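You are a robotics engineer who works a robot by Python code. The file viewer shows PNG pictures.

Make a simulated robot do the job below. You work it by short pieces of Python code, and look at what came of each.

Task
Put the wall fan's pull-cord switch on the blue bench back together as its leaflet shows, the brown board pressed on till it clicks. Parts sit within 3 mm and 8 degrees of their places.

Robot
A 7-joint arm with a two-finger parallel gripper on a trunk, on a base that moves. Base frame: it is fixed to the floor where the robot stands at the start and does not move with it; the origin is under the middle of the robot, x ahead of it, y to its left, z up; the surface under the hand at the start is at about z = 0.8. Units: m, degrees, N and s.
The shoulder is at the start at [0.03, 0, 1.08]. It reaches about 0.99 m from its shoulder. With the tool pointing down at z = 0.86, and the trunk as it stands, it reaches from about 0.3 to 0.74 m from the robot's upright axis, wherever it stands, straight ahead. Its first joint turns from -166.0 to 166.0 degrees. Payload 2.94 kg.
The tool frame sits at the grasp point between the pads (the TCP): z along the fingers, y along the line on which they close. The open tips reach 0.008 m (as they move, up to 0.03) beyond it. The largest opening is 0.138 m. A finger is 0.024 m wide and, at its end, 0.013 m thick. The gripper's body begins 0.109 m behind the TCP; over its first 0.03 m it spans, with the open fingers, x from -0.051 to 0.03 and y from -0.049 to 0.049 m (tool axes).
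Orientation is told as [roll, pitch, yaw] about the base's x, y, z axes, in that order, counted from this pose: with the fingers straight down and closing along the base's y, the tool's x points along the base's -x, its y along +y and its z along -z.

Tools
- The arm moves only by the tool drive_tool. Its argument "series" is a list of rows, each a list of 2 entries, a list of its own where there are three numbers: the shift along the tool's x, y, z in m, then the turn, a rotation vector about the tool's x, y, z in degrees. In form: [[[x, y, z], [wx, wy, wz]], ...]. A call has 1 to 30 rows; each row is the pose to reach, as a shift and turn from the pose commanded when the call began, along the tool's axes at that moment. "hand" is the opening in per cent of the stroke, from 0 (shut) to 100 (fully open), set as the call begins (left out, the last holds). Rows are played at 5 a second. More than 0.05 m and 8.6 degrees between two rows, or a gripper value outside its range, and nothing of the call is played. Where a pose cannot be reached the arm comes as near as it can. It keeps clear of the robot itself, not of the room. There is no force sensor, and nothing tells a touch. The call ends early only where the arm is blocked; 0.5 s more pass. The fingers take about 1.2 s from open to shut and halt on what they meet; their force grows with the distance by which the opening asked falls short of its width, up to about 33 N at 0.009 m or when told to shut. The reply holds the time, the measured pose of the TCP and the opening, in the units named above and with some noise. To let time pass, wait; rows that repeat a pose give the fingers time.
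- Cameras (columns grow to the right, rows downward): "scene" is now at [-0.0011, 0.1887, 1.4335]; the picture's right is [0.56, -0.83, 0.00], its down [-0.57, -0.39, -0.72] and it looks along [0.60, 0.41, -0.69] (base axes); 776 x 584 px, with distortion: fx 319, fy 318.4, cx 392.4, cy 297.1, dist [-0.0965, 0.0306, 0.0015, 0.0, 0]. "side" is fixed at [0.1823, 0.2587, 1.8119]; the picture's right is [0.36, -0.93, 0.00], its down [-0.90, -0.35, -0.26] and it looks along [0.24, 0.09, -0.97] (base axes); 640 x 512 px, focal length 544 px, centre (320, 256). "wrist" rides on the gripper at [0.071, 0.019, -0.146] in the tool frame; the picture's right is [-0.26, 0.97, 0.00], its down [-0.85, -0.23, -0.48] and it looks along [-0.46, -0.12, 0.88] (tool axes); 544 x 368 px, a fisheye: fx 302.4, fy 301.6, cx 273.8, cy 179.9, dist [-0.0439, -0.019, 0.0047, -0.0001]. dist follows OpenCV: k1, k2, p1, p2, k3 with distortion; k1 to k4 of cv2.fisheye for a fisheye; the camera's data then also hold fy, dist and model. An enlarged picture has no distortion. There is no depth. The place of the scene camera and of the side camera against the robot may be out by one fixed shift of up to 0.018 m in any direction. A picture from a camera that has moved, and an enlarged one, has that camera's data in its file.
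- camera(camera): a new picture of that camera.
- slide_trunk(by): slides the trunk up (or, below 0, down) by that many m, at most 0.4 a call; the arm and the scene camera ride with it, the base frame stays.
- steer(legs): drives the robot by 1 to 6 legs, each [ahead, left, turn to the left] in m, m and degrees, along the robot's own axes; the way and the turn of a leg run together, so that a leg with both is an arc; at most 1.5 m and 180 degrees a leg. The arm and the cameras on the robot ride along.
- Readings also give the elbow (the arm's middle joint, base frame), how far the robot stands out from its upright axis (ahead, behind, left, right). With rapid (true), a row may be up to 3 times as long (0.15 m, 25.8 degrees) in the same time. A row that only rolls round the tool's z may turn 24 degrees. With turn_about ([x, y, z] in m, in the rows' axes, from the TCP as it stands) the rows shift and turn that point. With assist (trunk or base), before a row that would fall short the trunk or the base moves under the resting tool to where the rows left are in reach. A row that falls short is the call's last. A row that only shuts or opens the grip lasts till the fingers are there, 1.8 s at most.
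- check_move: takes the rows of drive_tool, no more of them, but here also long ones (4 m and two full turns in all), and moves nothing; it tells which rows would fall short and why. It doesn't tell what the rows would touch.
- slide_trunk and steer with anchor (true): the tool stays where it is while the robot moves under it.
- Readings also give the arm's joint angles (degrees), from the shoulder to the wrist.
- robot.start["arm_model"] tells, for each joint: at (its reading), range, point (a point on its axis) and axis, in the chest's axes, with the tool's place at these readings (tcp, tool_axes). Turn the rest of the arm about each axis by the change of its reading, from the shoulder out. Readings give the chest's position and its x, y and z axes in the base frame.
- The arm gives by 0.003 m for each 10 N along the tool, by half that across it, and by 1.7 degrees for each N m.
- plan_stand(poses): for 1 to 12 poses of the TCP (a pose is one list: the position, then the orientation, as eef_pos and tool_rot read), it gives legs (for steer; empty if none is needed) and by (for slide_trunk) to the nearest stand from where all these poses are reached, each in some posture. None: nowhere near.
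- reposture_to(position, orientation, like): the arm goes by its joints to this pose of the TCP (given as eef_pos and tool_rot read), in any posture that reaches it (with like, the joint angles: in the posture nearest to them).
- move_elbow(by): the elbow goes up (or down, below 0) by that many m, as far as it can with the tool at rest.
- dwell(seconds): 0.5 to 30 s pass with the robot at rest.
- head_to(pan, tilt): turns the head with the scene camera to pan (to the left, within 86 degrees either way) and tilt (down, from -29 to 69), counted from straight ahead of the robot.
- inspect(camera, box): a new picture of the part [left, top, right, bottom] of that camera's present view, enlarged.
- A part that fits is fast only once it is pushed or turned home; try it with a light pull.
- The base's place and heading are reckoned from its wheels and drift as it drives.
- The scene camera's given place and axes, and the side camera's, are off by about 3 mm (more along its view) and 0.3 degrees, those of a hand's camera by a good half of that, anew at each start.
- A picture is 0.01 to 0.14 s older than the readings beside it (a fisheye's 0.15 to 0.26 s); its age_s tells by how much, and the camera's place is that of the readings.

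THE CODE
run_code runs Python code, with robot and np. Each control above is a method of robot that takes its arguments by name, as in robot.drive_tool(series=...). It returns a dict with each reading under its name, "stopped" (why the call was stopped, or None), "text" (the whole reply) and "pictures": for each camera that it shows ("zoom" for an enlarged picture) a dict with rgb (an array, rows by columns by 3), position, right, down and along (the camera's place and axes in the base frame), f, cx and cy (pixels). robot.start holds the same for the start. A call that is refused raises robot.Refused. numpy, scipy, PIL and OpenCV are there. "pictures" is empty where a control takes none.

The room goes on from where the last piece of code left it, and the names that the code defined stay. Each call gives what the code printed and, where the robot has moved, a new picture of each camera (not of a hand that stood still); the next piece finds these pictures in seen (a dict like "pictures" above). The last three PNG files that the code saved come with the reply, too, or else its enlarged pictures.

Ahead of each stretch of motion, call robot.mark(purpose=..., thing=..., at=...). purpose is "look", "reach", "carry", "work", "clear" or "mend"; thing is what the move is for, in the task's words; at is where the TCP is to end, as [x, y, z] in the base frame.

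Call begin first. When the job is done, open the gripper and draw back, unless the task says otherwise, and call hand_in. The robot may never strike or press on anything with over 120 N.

Request:
begin()

```text
The code runs in /workdir/runs/start0.
time: 0.0
eef_pos: [0.4316, -0.0121, 1.1148]
tool_rot: [-0.1, 0.0, 0.0]
gripper_width: 0.1381
joint angles: [-8.4, 3.3, -10.5, 100.7, 0.6, 76.1, -2.2]
elbow: [0.0896, 0.0031, 1.4382]
trunk travel left (down, up): [-0.3, 0.154]
robot x, y, heading: [-0.0035, 0.0004, -0.1]
stands out: [0.483, 0.283, 0.293, 0.283]
chest position: [0.0008, 0.0009, 1.0802]
chest axes: [[1.0, 0.0, 0.0], [0.0, 1.0, 0.0], [0.0, 0.0, 1.0]]
head pan, tilt: [34.2, 43.6]
at 0 s; pictures: scene, wrist, side
```

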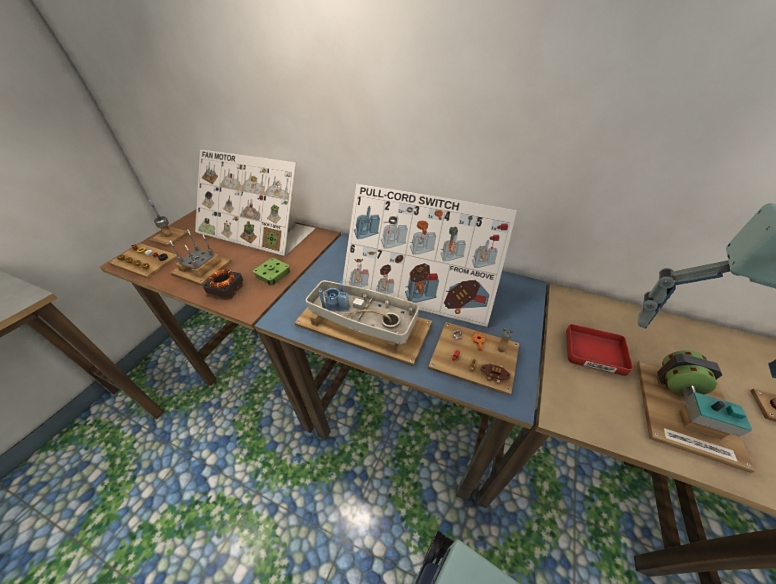

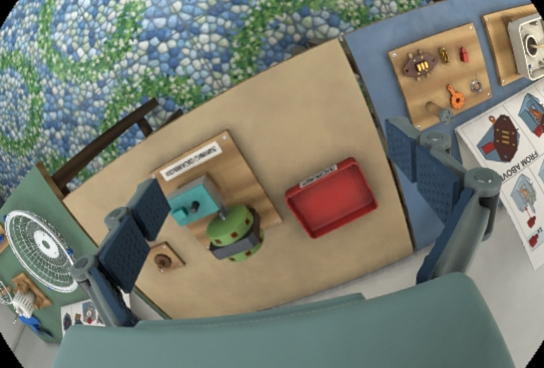

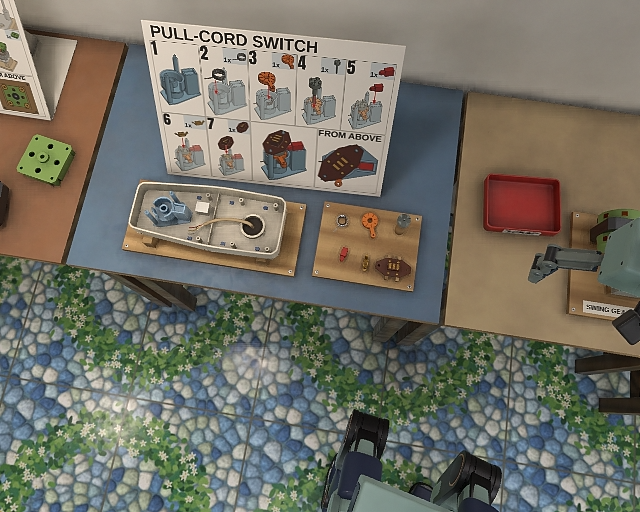

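```python
import pickle, json
from PIL import Image
print(robot.start.keys())
print(robot.start['arm_model'])
for k,v in robot.start['pictures'].items():
    print(k,{a:b for a,b in v.items() if a!='rgb'})
def sv(p,name):
    Image.fromarray(p['rgb']).save(name)
r=robot.inspect(camera='side',box=[135,15,275,130]); sv(r['pictures']['zoom'],'a.png'); print(r['text'])
r=robot.inspect(camera='side',box=[265,35,405,140]); sv(r['pictures']['zoom'],'b.png')
r=robot.inspect(camera='side',box=[150,100,290,205]); sv(r['pictures']['zoom'],'c.png')
print({a:b for a,b in r['pictures']['zoom'].items() if a!='rgb'}, r['pictures']['zoom']['rgb'].shape)
```

```text
dict_keys(['stopped', 'text', 'time', 'eef_pos', 'tool_rot', 'gripper_width', 'joint angles', 'elbow', 'trunk travel left (down, up)', 'robot x, y, heading', 'stands out', 'chest position', 'chest axes', 'head pan, tilt', 'pictures', 'arm_model'])
{'at': [-8.42, 3.3, -10.48, 100.66, 0.63, 76.1, -2.2], 'range': [[-164.0, 164.0], [-84.0, 118.0], [-147.0, 147.0], [2.0, 147.0], [-164.0, 164.0], [-115.0, 115.0], [-172.0, 172.0]], 'point': [[0.03, 0.0, -0.14], [0.03, 0.0, 0.0], [0.0362, 0.0009, 0.1078], [0.0846, 0.0018, 0.3575], [0.2015, -0.0023, 0.3638], [0.4324, -0.0112, 0.3066], [0.4324, -0.0112, 0.2366]], 'axis': [[0.0, 0.0, -1.0], [-0.1464, 0.9892, 0.0], [0.057, 0.0084, 0.9983], [0.0357, 0.9993, -0.0105], [0.97, -0.0372, -0.2403], [0.0384, 0.9993, 0.0002], [0.0, 0.0002, -1.0]], 'slides': [False, False, False, False, False, False, False], 'tcp': [0.4324, -0.0111, 0.0346], 'tool_axes': [[-1.0, 0.0, 0.0], [0.0, 1.0, 0.0002], [0.0, 0.0002, -1.0]]}
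scene {'position': array([-1.1000e-03,  1.8870e-01,  1.4335e+00]), 'right': array([ 0.5624, -0.8268,  0.    ]), 'down': array([-0.5697, -0.3876, -0.7247]), 'along': array([ 0.5992,  0.4076, -0.6891]), 'f': 319.0, 'cx': 392.4, 'cy': 297.1, 'fy': 318.4, 'dist': array([-0.0965,  0.0306,  0.0015,  0.    ,  0.    ]), 'model': 'radial', 'age_s': 0.025}
wrist {'position': array([0.3604, 0.007 , 1.2605]), 'right': array([0.2627, 0.9649, 0.001 ]), 'down': array([ 0.8485, -0.2315,  0.4759]), 'along': array([ 0.4594, -0.1242, -0.8795]), 'f': 302.4, 'cx': 273.8, 'cy': 179.9, 'fy': 301.6, 'dist': array([-0.0439, -0.019 ,  0.0047, -0.0001]), 'model': 'fisheye', 'age_s': 0.209}
side {'position': array([0.1823, 0.2587, 1.8119]), 'right': array([ 0.3604, -0.9328,  0.    ]), 'down': array([-0.9011, -0.3482, -0.2585]), 'along': array([ 0.2411,  0.0932, -0.966 ]), 'f': 544.3, 'cx': 320.0, 'cy': 256.0, 'age_s': 0.098}
4.45 times; it has an f, cx and cy of its own
{'position': array([0.1823, 0.2587, 1.8119]), 'right': array([ 0.3604, -0.9328,  0.    ]), 'down': array([-0.9011, -0.3482, -0.2585]), 'along': array([ 0.2411,  0.0932, -0.966 ]), 'f': 2488.2, 'cx': 777.1, 'cy': 729.1, 'age_s': 0.098} (512, 640, 3)
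at 0 s; pictures: a.png, b.png, c.png
```

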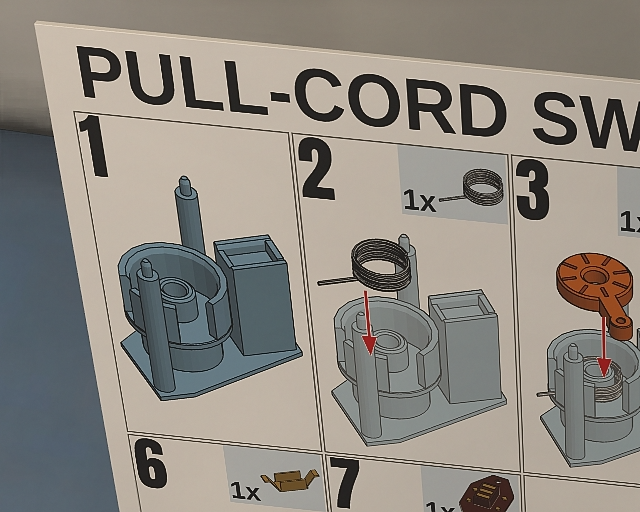

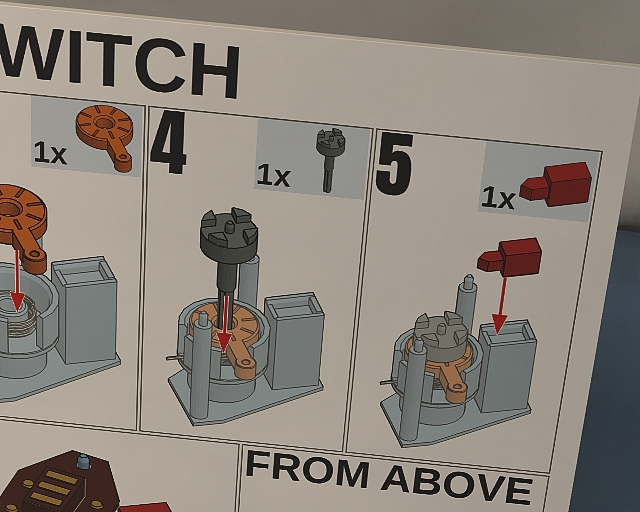

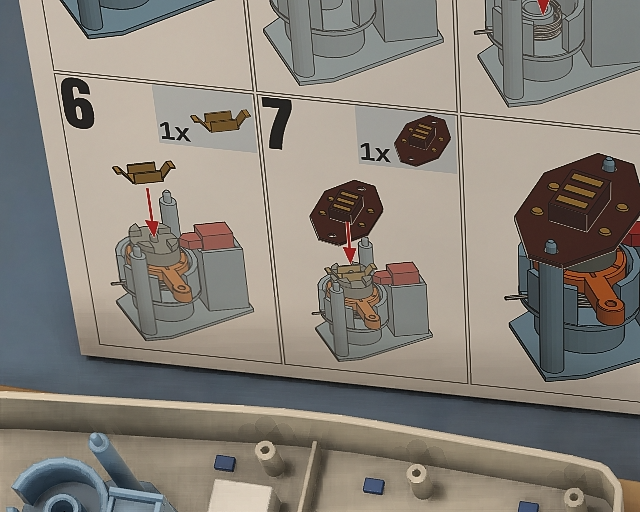

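```python
def insp(cam,box,name=None):
    r=robot.inspect(camera=cam,box=box); p=r['pictures']['zoom']
    if name: sv(p,name)
    return p
Z={}
Z['lf']=insp('side',[245,110,385,200],'a.png')
Z['hs']=insp('side',[125,170,230,254],'b.png')
Z['ps']=insp('side',[312,195,422,290],'c.png')
```

```text
at 0 s; pictures: a.png, b.png, c.png
```

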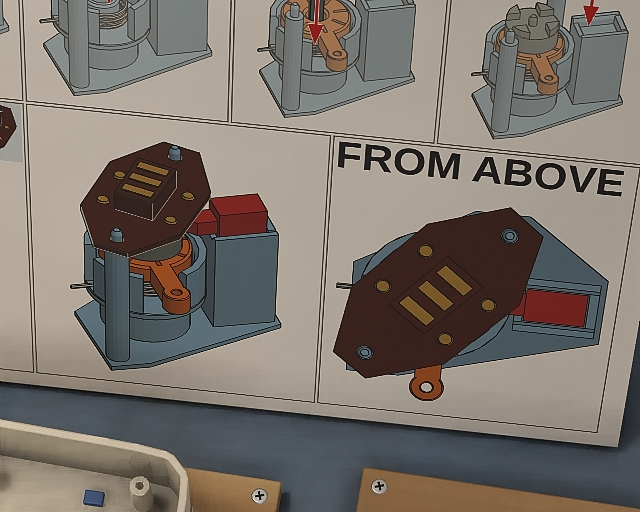

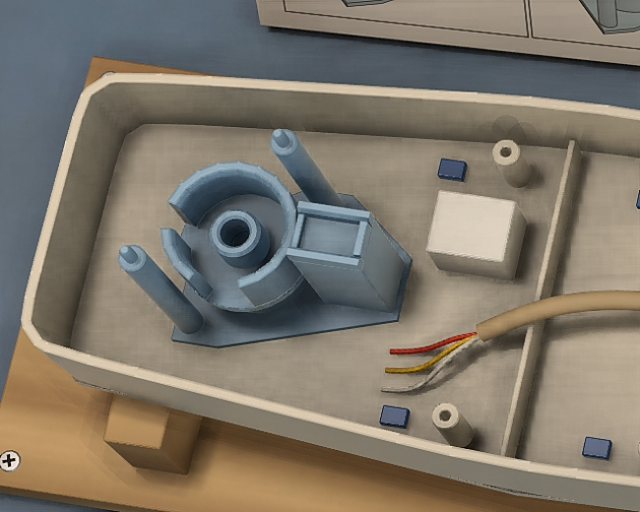

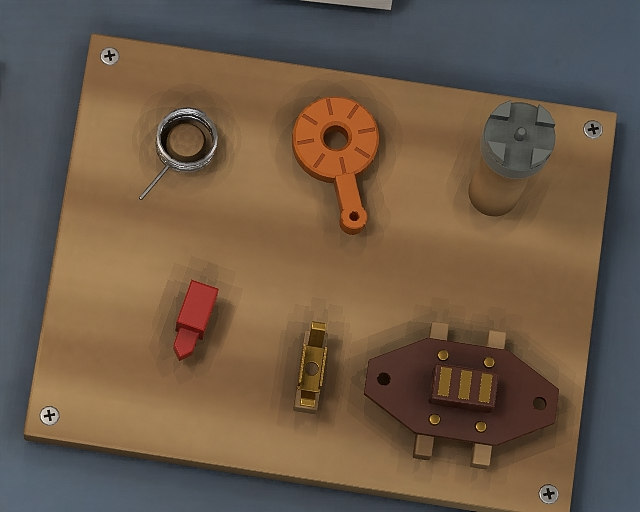

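```python
def up(p,name,s=2):
    im=Image.fromarray(p['rgb']); im=im.resize((im.width*s,im.height*s),Image.LANCZOS); im.save(name)
Z['l1']=insp('side',[195,45,300,125]); up(Z['l1'],'a.png')
Z['l2']=insp('side',[290,50,395,134]); up(Z['l2'],'b.png')
Z['l3']=insp('side',[155,105,260,189]); up(Z['l3'],'c.png')
```

```text
at 0 s; pictures: a.png, b.png, c.png
```

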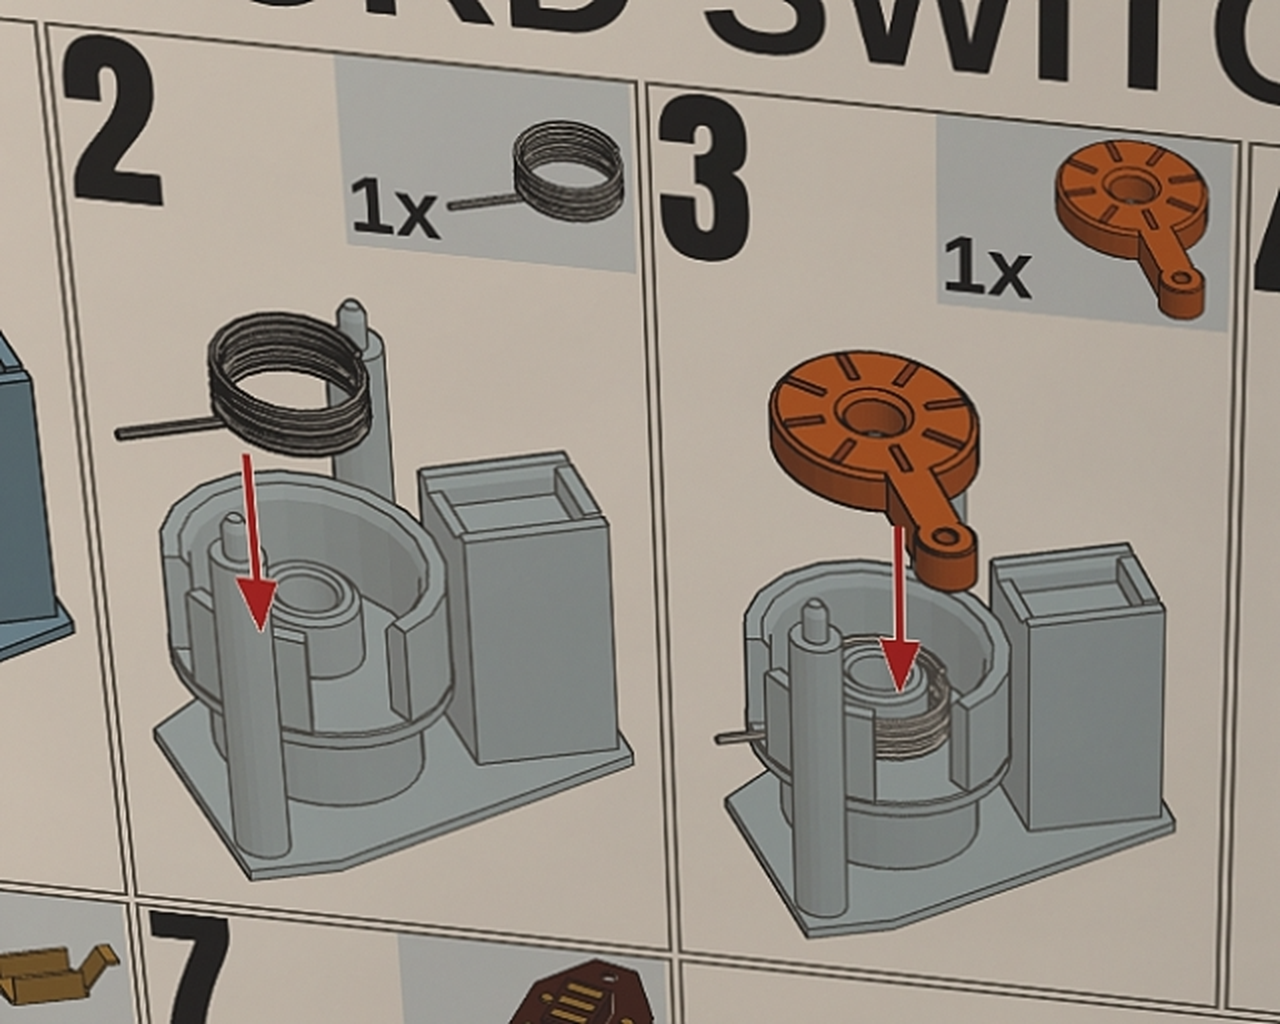

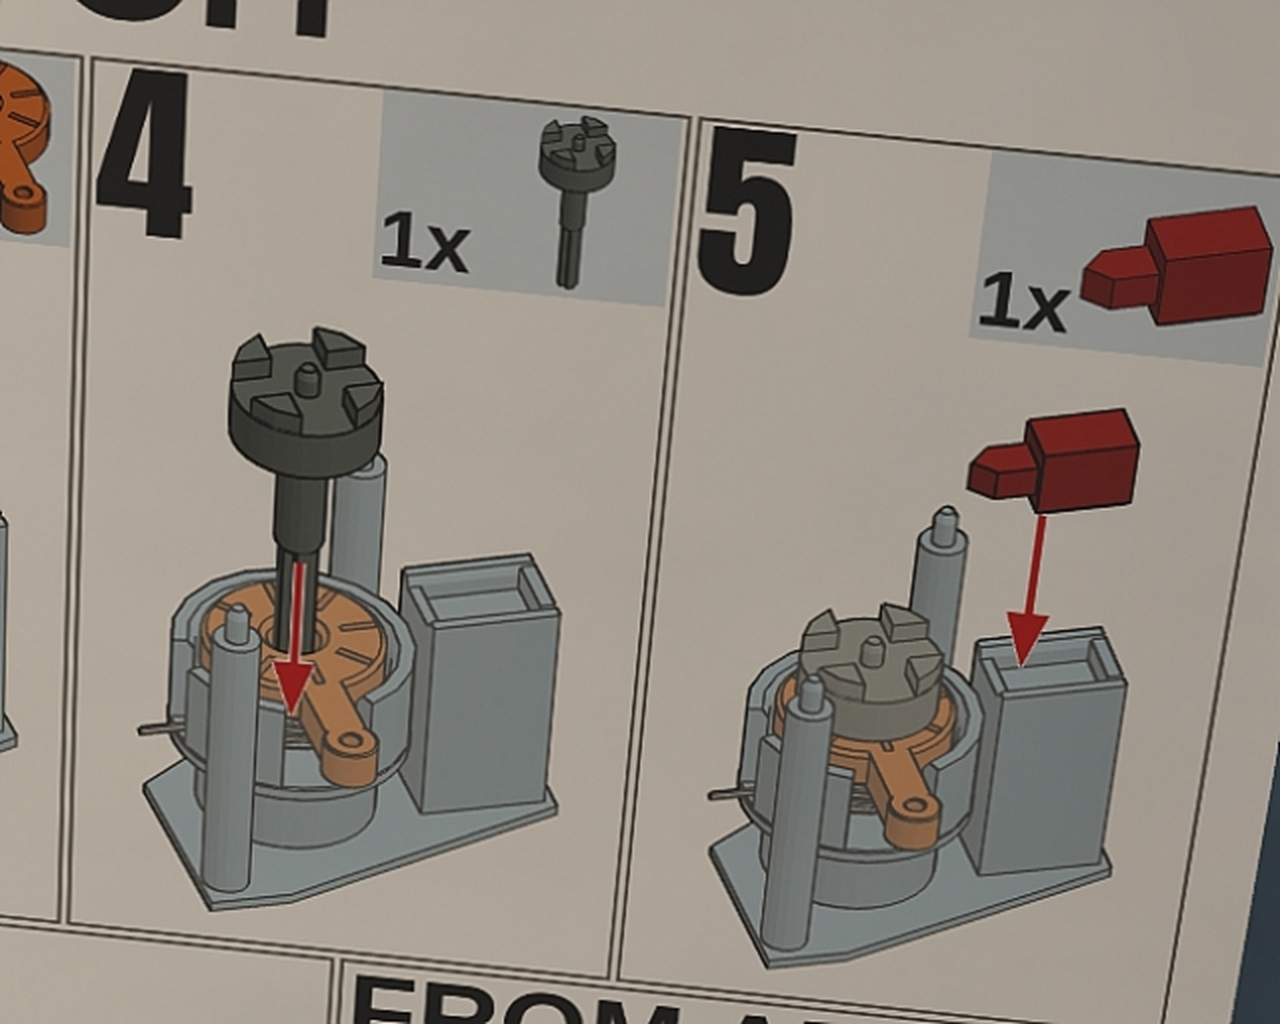

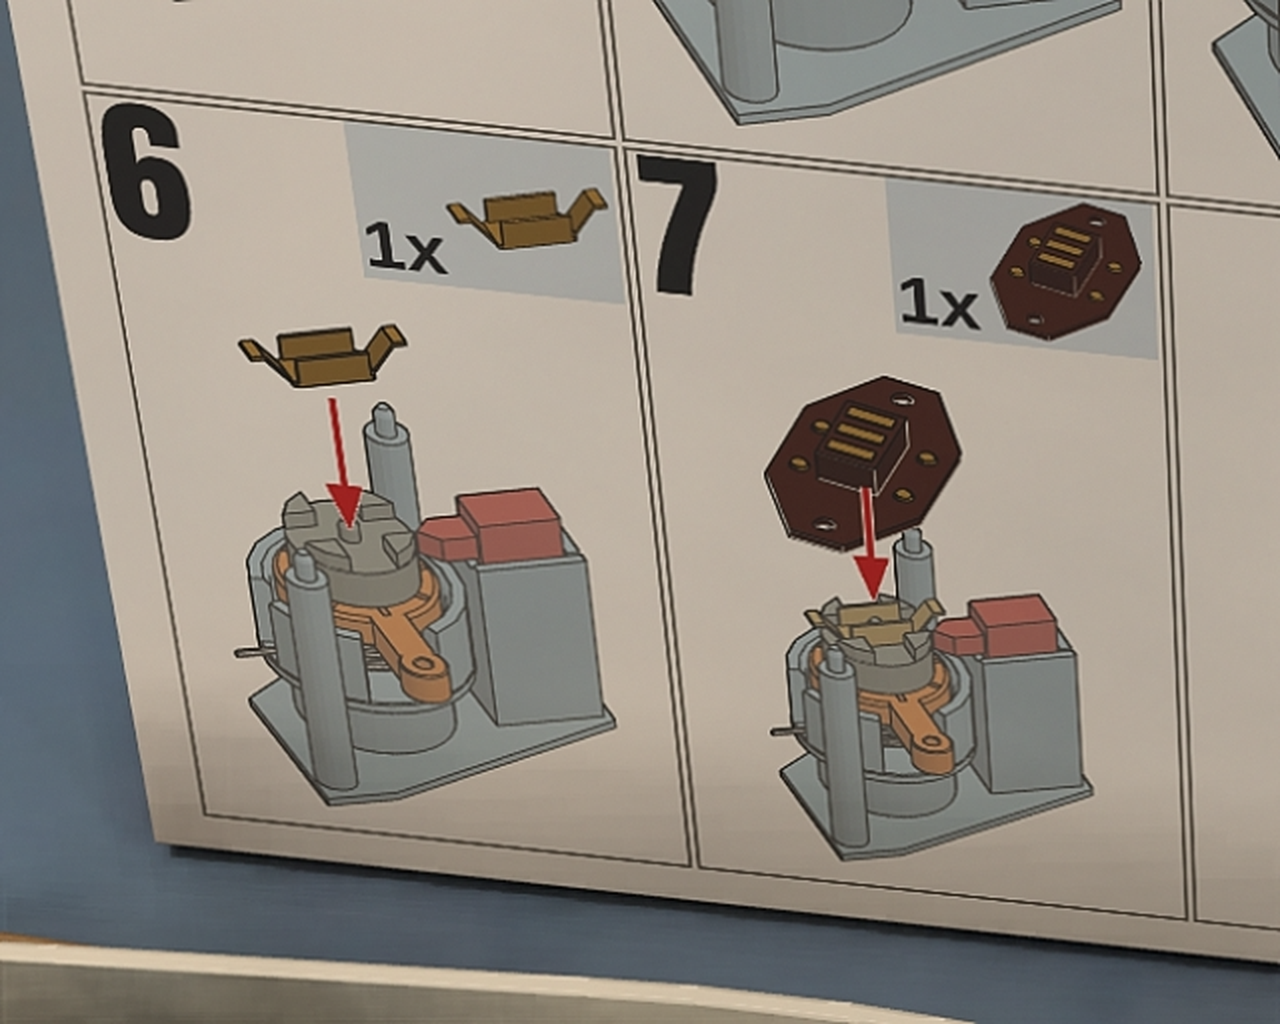

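```python
Z['sl']=insp('scene',[345,190,525,325]); up(Z['sl'],'a.png')
Z['sh']=insp('scene',[295,265,425,363]); up(Z['sh'],'b.png')
Z['sp']=insp('scene',[415,310,545,408]); up(Z['sp'],'c.png')
for k in ['sl','sh','sp']: print({a:b for a,b in Z[k].items() if a!='rgb'},Z[k]['rgb'].shape)
```

```text
{'position': array([-1.1000e-03,  1.8870e-01,  1.4335e+00]), 'right': array([ 0.5624, -0.8268,  0.    ]), 'down': array([-0.5697, -0.3876, -0.7247]), 'along': array([ 0.5992,  0.4076, -0.6891]), 'f': 1341.5, 'cx': 202.3, 'cy': 464.5, 'age_s': 0.025} (584, 776, 3)
{'position': array([-1.1000e-03,  1.8870e-01,  1.4335e+00]), 'right': array([ 0.5624, -0.8268,  0.    ]), 'down': array([-0.5697, -0.3876, -0.7247]), 'along': array([ 0.5992,  0.4076, -0.6891]), 'f': 1875.4, 'cx': 581.5, 'cy': 191.1, 'age_s': 0.025} (584, 776, 3)
{'position': array([-1.1000e-03,  1.8870e-01,  1.4335e+00]), 'right': array([ 0.5624, -0.8268,  0.    ]), 'down': array([-0.5697, -0.3876, -0.7247]), 'along': array([ 0.5992,  0.4076, -0.6891]), 'f': 1834.0, 'cx': -129.5, 'cy': -74.3, 'age_s': 0.025} (584, 776, 3)
at 0 s; pictures: a.png, b.png, c.png
```

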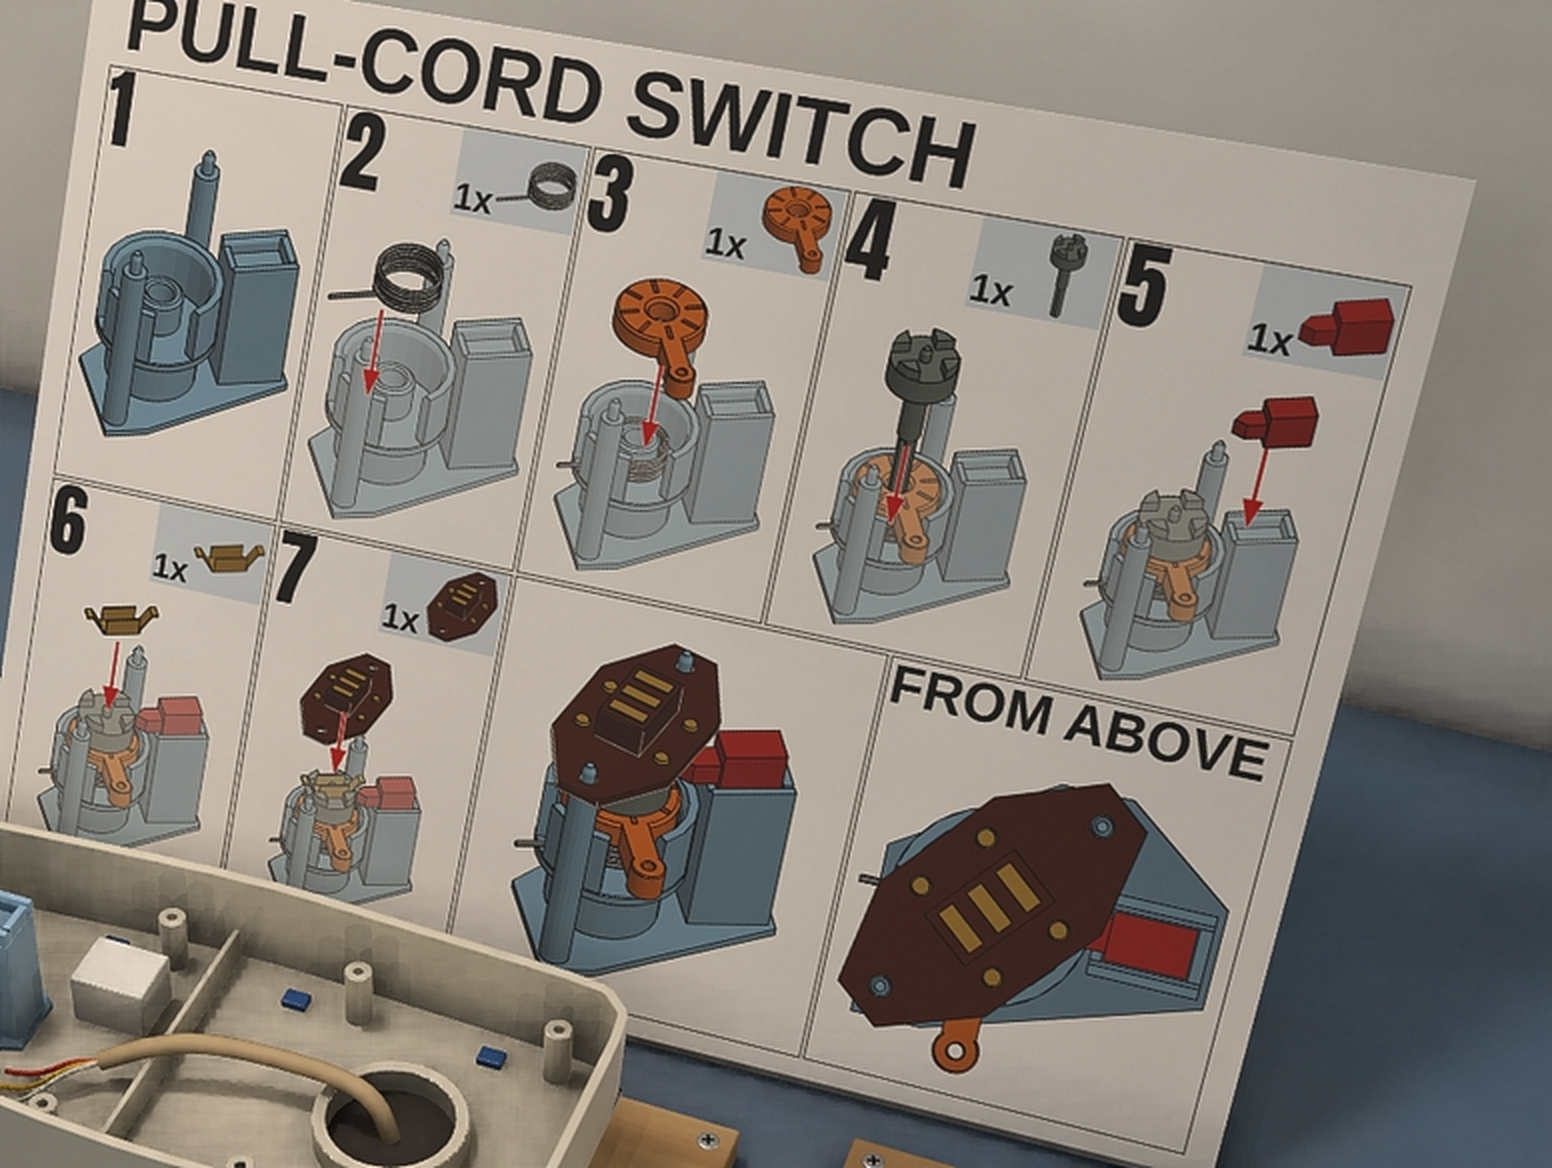

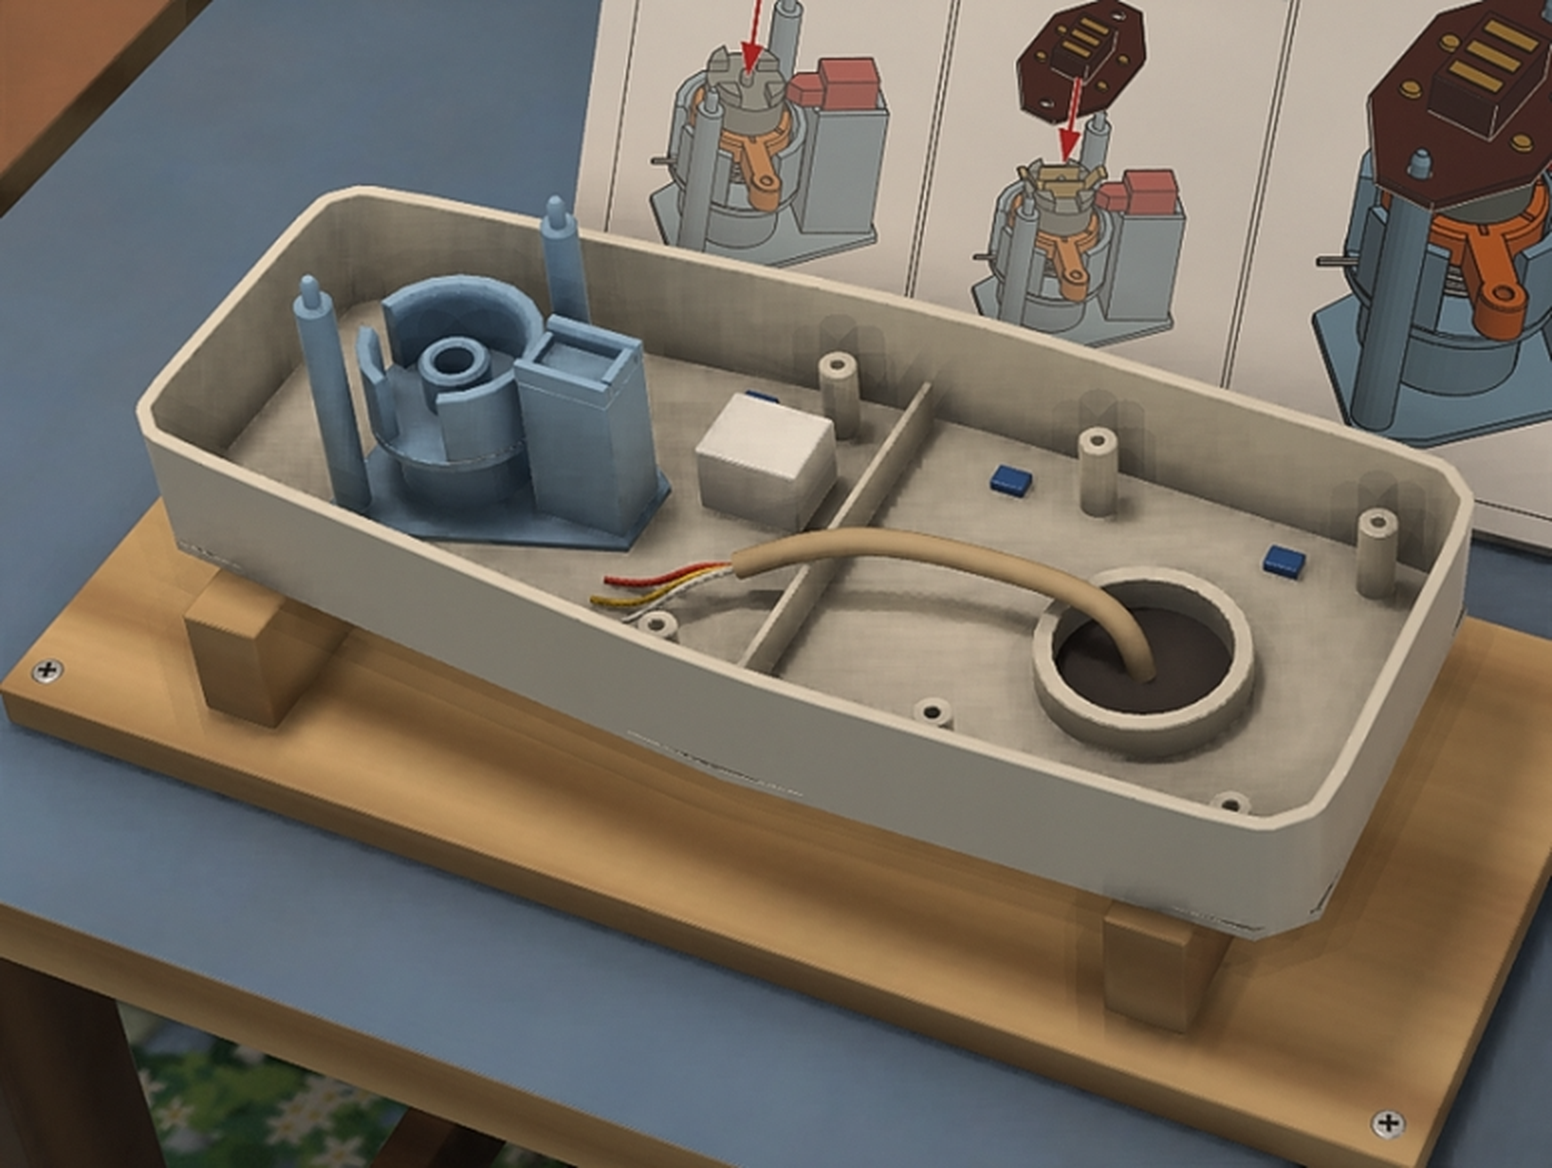

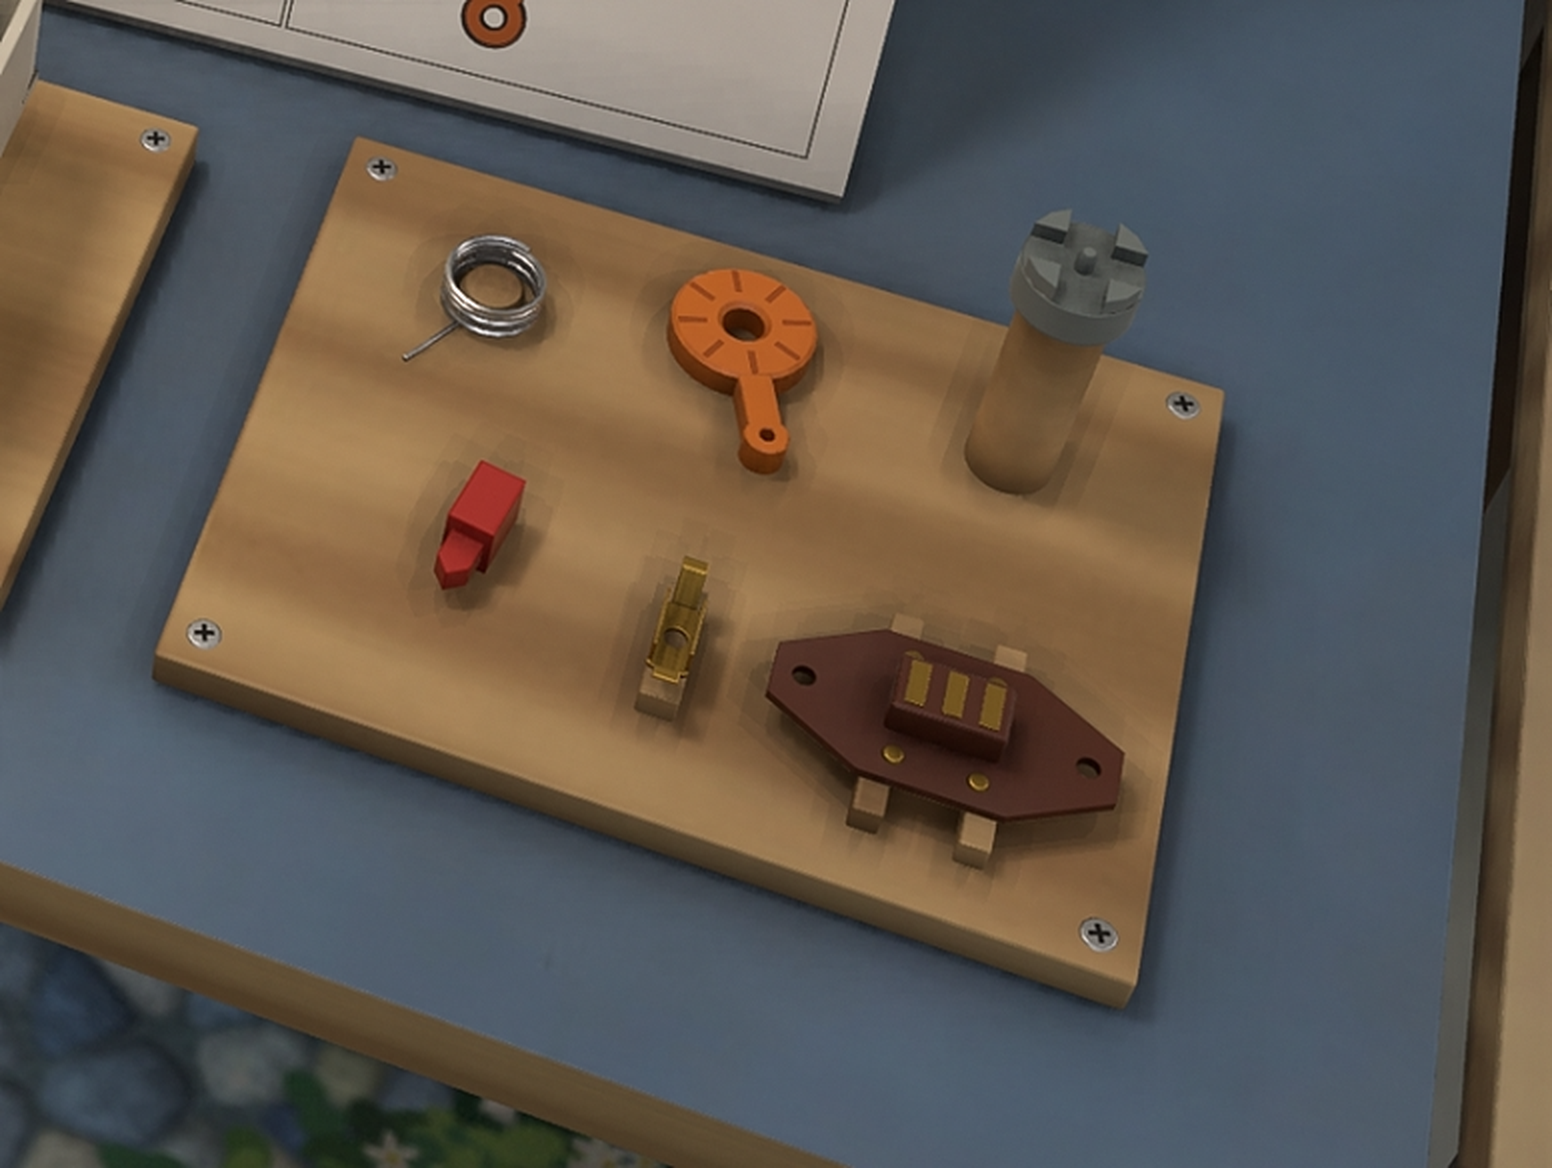

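```python
import cv2
from scipy.spatial.transform import Rotation as Rot
from scipy.optimize import least_squares
from PIL import ImageDraw
np.set_printoptions(precision=4,suppress=True,linewidth=150)
def axes(p): 
    M=np.array([p['right'],p['down'],p['along']],float)
    U,S,Vt=np.linalg.svd(M); return U@Vt
def ray(p,u,v):
    fy=p.get('fy',p['f'])
    if 'dist' in p and p.get('model') is not None:
        K=np.array([[p['f'],0,p['cx']],[0,fy,p['cy']],[0,0,1.]])
        pt=np.array([[[u,v]]],float)
        if p['model']=='fisheye': xy=cv2.fisheye.undistortPoints(pt,K,np.array(p['dist'],float))[0,0]
        else: xy=cv2.undistortPoints(pt,K,np.array(p['dist'],float))[0,0]
    else: xy=np.array([(u-p['cx'])/p['f'],(v-p['cy'])/fy])
    d=axes(p).T@np.array([xy[0],xy[1],1.]); return np.array(p['position'],float),d/np.linalg.norm(d)
def proj(p,P):
    P=np.atleast_2d(np.array(P,float)); c=(P-np.array(p['position']))@axes(p).T
    fy=p.get('fy',p['f'])
    if 'dist' in p and p.get('model') is not None:
        K=np.array([[p['f'],0,p['cx']],[0,fy,p['cy']],[0,0,1.]])
        if p['model']=='fisheye': uv=cv2.fisheye.projectPoints(c[None].copy(),np.zeros(3),np.zeros(3),K,np.array(p['dist'],float))[0][0]
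        else: uv=cv2.projectPoints(c.copy(),np.zeros(3),np.zeros(3),K,np.array(p['dist'],float))[0][:,0]
    else: uv=np.stack([p['cx']+p['f']*c[:,0]/c[:,2],p['cy']+fy*c[:,1]/c[:,2]],1)
    return uv if len(uv)>1 else uv[0]
def onz(p,u,v,z):
    o,d=ray(p,u,v); return o+d*(z-o[2])/d[2]
def tri(obs):
    A=np.zeros((3,3));b=np.zeros(3);rs=[ray(*o) for o in obs]
    for o,d in rs:
        M=np.eye(3)-np.outer(d,d);A+=M;b+=M@o
    X=np.linalg.solve(A,b)
    return X,[round(float(np.linalg.norm(np.cross(X-o,d)))*1000,2) for o,d in rs]
def crop(p,box,name,s=4,grid=20,marks=None):
    l,t,r,b=box
    im=Image.fromarray(p['rgb']).crop(box).resize(((r-l)*s,(b-t)*s),Image.BICUBIC)
    d=ImageDraw.Draw(im)
    if grid:
        for x in range((l//grid+1)*grid,r,grid):
            X=(x-l+.5)*s; d.line([(X,0),(X,8)],fill=(255,255,0)); d.text((X+2,8),str(x),fill=(255,255,0))
        for y in range((t//grid+1)*grid,b,grid):
            Y=(y-t+.5)*s; d.line([(0,Y),(8,Y)],fill=(255,255,0)); d.text((10,Y-5),str(y),fill=(255,255,0))
    if marks is not None:
        for m in marks:
            X=(m[0]-l+.5)*s;Y=(m[1]-t+.5)*s
            d.ellipse([X-1.5,Y-1.5,X+1.5,Y+1.5],fill=(0,255,0))
    if name: im.save(name)
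    return im
# screws on parts board
scr_side=[(109.5,56),(593,129),(49.5,415),(548.5,494)]
scr_scene=[(381/2,167/2),(1183/2,404/2),(204/2,633/2),(1099/2,933/2)]
for a,b in zip(scr_side,scr_scene): print(tri([(Z['ps'],*a),(Z['sp'],*b)]))
for n,a,b in [('spring',(187,138),(494/2,274/2)),('lever',(335,137),(744/2,323/2)),('leverhole',(354,216),(767/2,435/2)),('rotorpin',(521,132),(1089/2,254/2)),('bh1',(384,379),(803/2,675/2)),('bh2',(540,403),(1088/2,767/2)),('contact',(312,368),(675/2,638/2))]:
    print(n,tri([(Z['ps'],*a),(Z['sp'],*b)]))
for n,a,b in [('post1',(127,252),(309/2,280/2)),('post2',(279,135),(556/2,200/2)),('hub',(235,233),(453/2,357/2))]:
    print(n,tri([(Z['hs'],*a),(Z['sh'],*b)]))
```

```text
(array([0.531 , 0.3772, 0.8169]), [0.25, 0.25])
(array([0.5679, 0.2065, 0.8153]), [0.88, 0.88])
(array([0.399 , 0.3492, 0.8188]), [0.32, 0.32])
(array([0.4351, 0.179 , 0.818 ]), [1.0, 1.0])
spring (array([0.5083, 0.3397, 0.8274]), [0.59, 0.59])
lever (array([0.5289, 0.291 , 0.8237]), [0.39, 0.39])
leverhole (array([0.5035, 0.275 , 0.8242]), [0.59, 0.59])
rotorpin (array([0.5325, 0.232 , 0.882 ]), [0.65, 0.65])
bh1 (array([0.4507, 0.2457, 0.8269]), [0.87, 0.87])
bh2 (array([0.4623, 0.1927, 0.8263]), [1.04, 1.04])
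contact (array([0.4459, 0.2701, 0.8251]), [0.71, 0.71])
post1 (array([0.3713, 0.6543, 0.9206]), [1.01, 1.01])
post2 (array([0.4192, 0.6294, 0.9201]), [0.92, 0.92])
hub (array([0.3952, 0.6423, 0.8868]), [0.86, 0.86])
at 0 s; pictures: none, as the robot has not moved
```

```python
Z['h_side']=insp('side',[118,168,224,253]); print(Z['h_side']['f'])
Z['h_scene']=insp('scene',[275,250,404,347]); print(Z['h_scene']['f'])
Z['h_side2']=insp('side',[138,182,200,232]); print(Z['h_side2']['f'])
Z['h_scene2']=insp('scene',[310,275,365,316]); print(Z['h_scene2']['f'])
crop(Z['h_side2'],(0,0,640,512),'a.png',2,40)
crop(Z['h_scene2'],(0,0,776,584),'b.png',2,40)
```

```text
3278.5
1887.3
5573.5
4456.5
at 0 s; pictures: a.png, b.png
```

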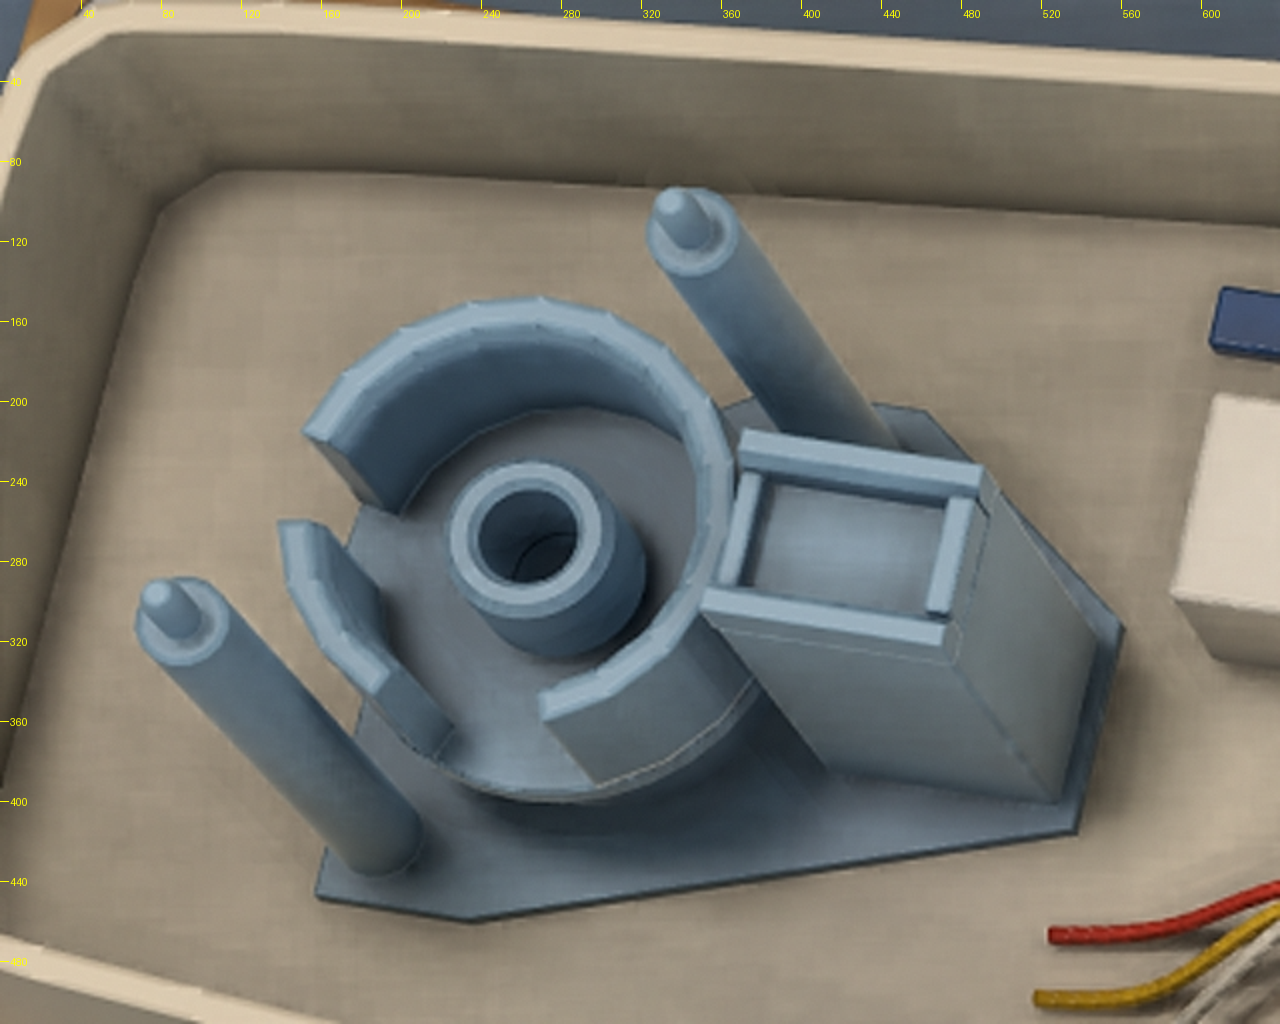

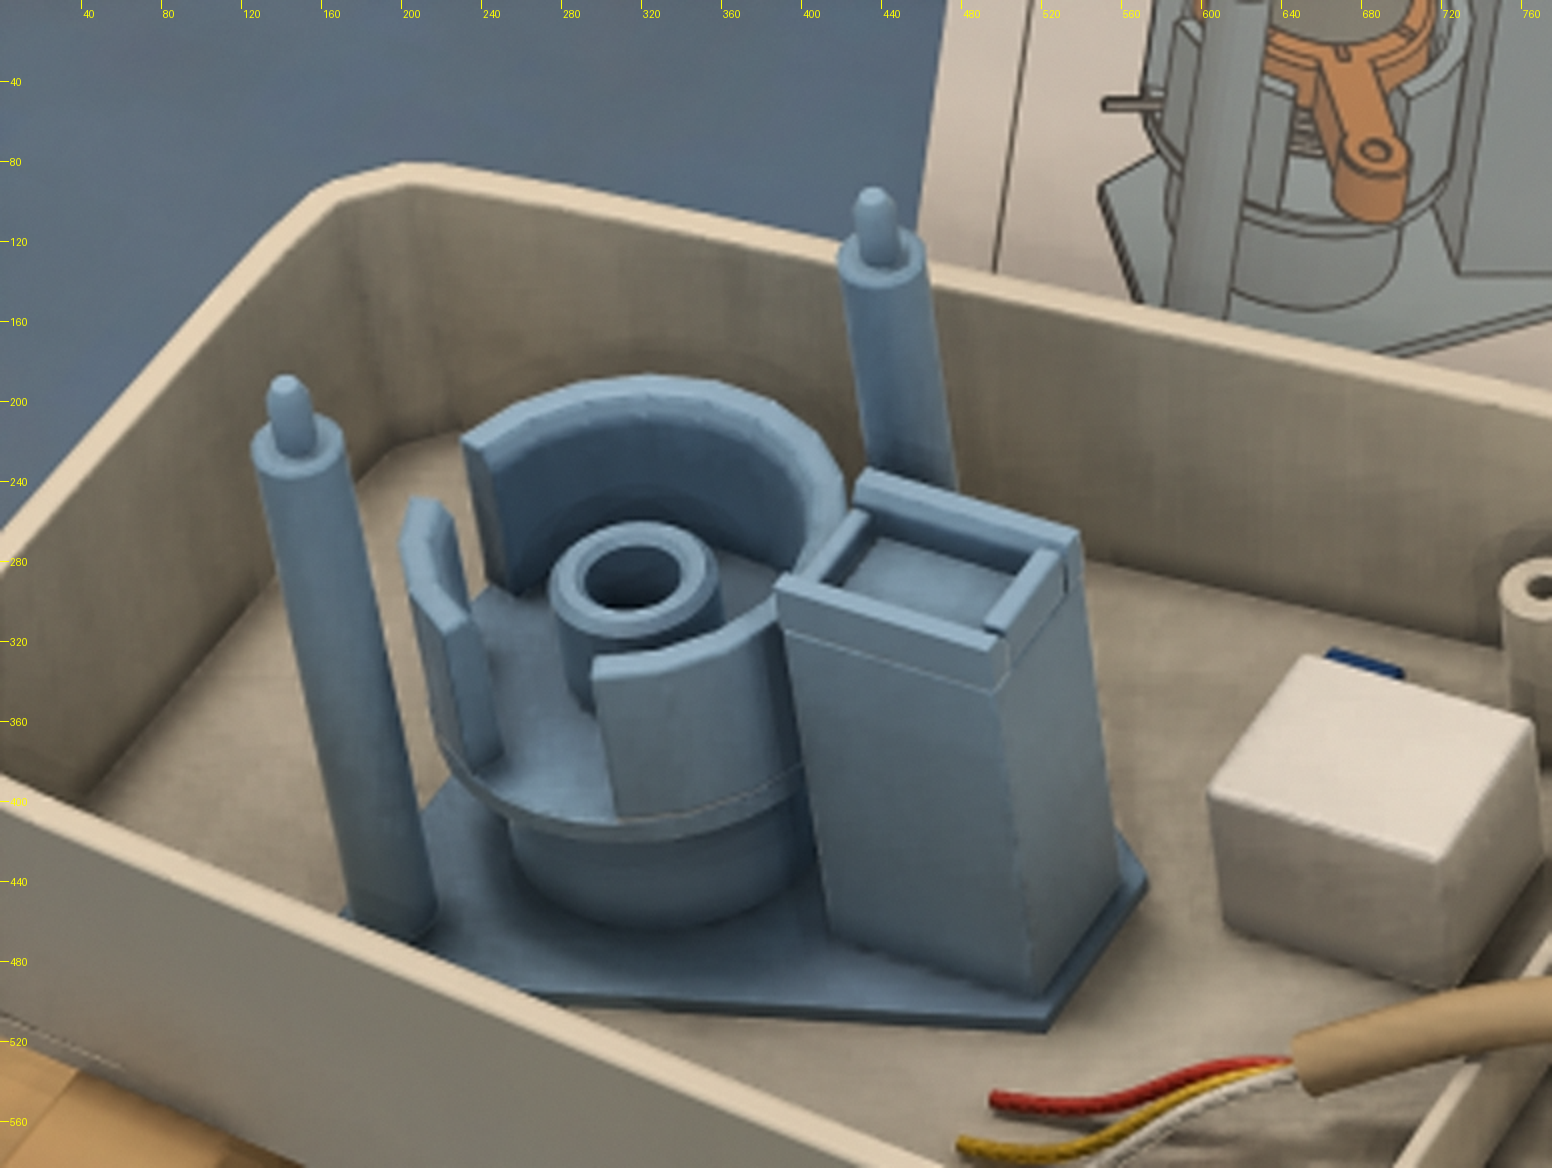

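```python
def h(a,s=2): return ((a[0]+.5)/s-.5,(a[1]+.5)/s-.5)
F={'hub':((526,536),(632,577)),
'p1tip':((158,594),(286,382)),'p1sh':((181,618),(297,443)),
'p2tip':((672,203),(873,194)),'p2sh':((693,229),(880,255)),
'slotA_far_top':((304,432),(462,437)),'slotA_near_top':((279,522),(412,498)),
'slotB_l_top':((371,693),(447,634)),'slotB_r_top':((545,720),(594,676)),'slotB_r_bot':((597,786),(617,820)),
'slotA_far_bot_in':((397,513),(521,594)),
'tw_nl':((700,607),(775,587)),'tw_nr':((941,645),(989,650)),'tw_fr':((982,466),(1078,531)),'tw_fl':((743,429),(866,467)),
'tw_nr_floor':((949,663),(995,692)),'tw_nr_base':((1053,803),(1036,993)),'base_c':((1076,830),(1046,1018))}
HF={}
for k,(a,b) in F.items():
    X,e=tri([(Z['h_side2'],*h(a)),(Z['h_scene2'],*h(b))]);HF[k]=X
c=HF['hub']
ang=np.radians(-77.8)
ex=np.array([np.cos(ang),np.sin(ang),0]);ey=np.array([-np.sin(ang),np.cos(ang),0])
for k,X in HF.items():
    d=X-c; print(k,X,np.round([d@ex*1e3,d@ey*1e3,d[2]*1e3],1),'r',round(np.hypot(d[0],d[1])*1e3,1),'ang',round(np.degrees(np.arctan2(d@ey,d@ex)),1))
Z['p_side1']=insp('side',[328,205,390,255]);Z['p_scene1']=insp('scene',[445,322,500,363])
crop(Z['p_side1'],(0,0,640,512),'a.png',2,40)
crop(Z['p_scene1'],(0,0,776,584),'b.png',2,40)
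```

```text
hub [0.3957 0.6431 0.8852] [0. 0. 0.] r 0.0 ang 0.0
p1tip [0.3718 0.6553 0.9204] [-16.9 -20.9  35.2] r 26.9 ang -129.0
p1sh [0.3722 0.656  0.9126] [-17.5 -20.3  27.5] r 26.8 ang -130.7
p2tip [0.4196 0.6301 0.9199] [17.8 20.5 34.8] r 27.1 ang 49.1
p2sh [0.4201 0.6307 0.9121] [17.3 21.1 26.9] r 27.3 ang 50.7
slotA_far_top [0.3959 0.6626 0.8921] [-19.    4.3   6.9] r 19.4 ang 167.3
slotA_near_top [0.3877 0.6612 0.8916] [-19.3  -4.1   6.4] r 19.7 ang -168.1
slotB_l_top [0.3765 0.6468 0.8913] [ -7.6 -18.1   6.2] r 19.6 ang -112.8
slotB_r_top [0.3793 0.6314 0.8922] [  8.  -18.6   7. ] r 20.2 ang -66.8
slotB_r_bot [0.3792 0.6317 0.8743] [  7.6 -18.6 -10.8] r 20.1 ang -67.7
slotA_far_bot_in [0.3962 0.6592 0.8742] [-15.6   3.8 -11. ] r 16.1 ang 166.2
tw_nl [0.3921 0.6207 0.8986] [21.1 -8.3 13.5] r 22.7 ang -21.4
tw_nr [0.3964 0.5997 0.8989] [42.6 -8.6 13.8] r 43.4 ang -11.4
tw_fr [0.4127 0.6035 0.8985] [42.4  8.2 13.4] r 43.2 ang 11.0
tw_fl [0.4083 0.6242 0.8989] [21.2  8.2 13.7] r 22.7 ang 21.2
tw_nr_floor [0.3965 0.6002 0.8935] [42.1 -8.3  8.4] r 43.0 ang -11.2
tw_nr_base [0.3963 0.5999 0.8561] [ 42.3  -8.6 -29.1] r 43.2 ang -11.4
base_c [0.3947 0.5972 0.8558] [ 44.7 -10.8 -29.3] r 46.0 ang -13.5
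at 0 s; pictures: a.png, b.png
```

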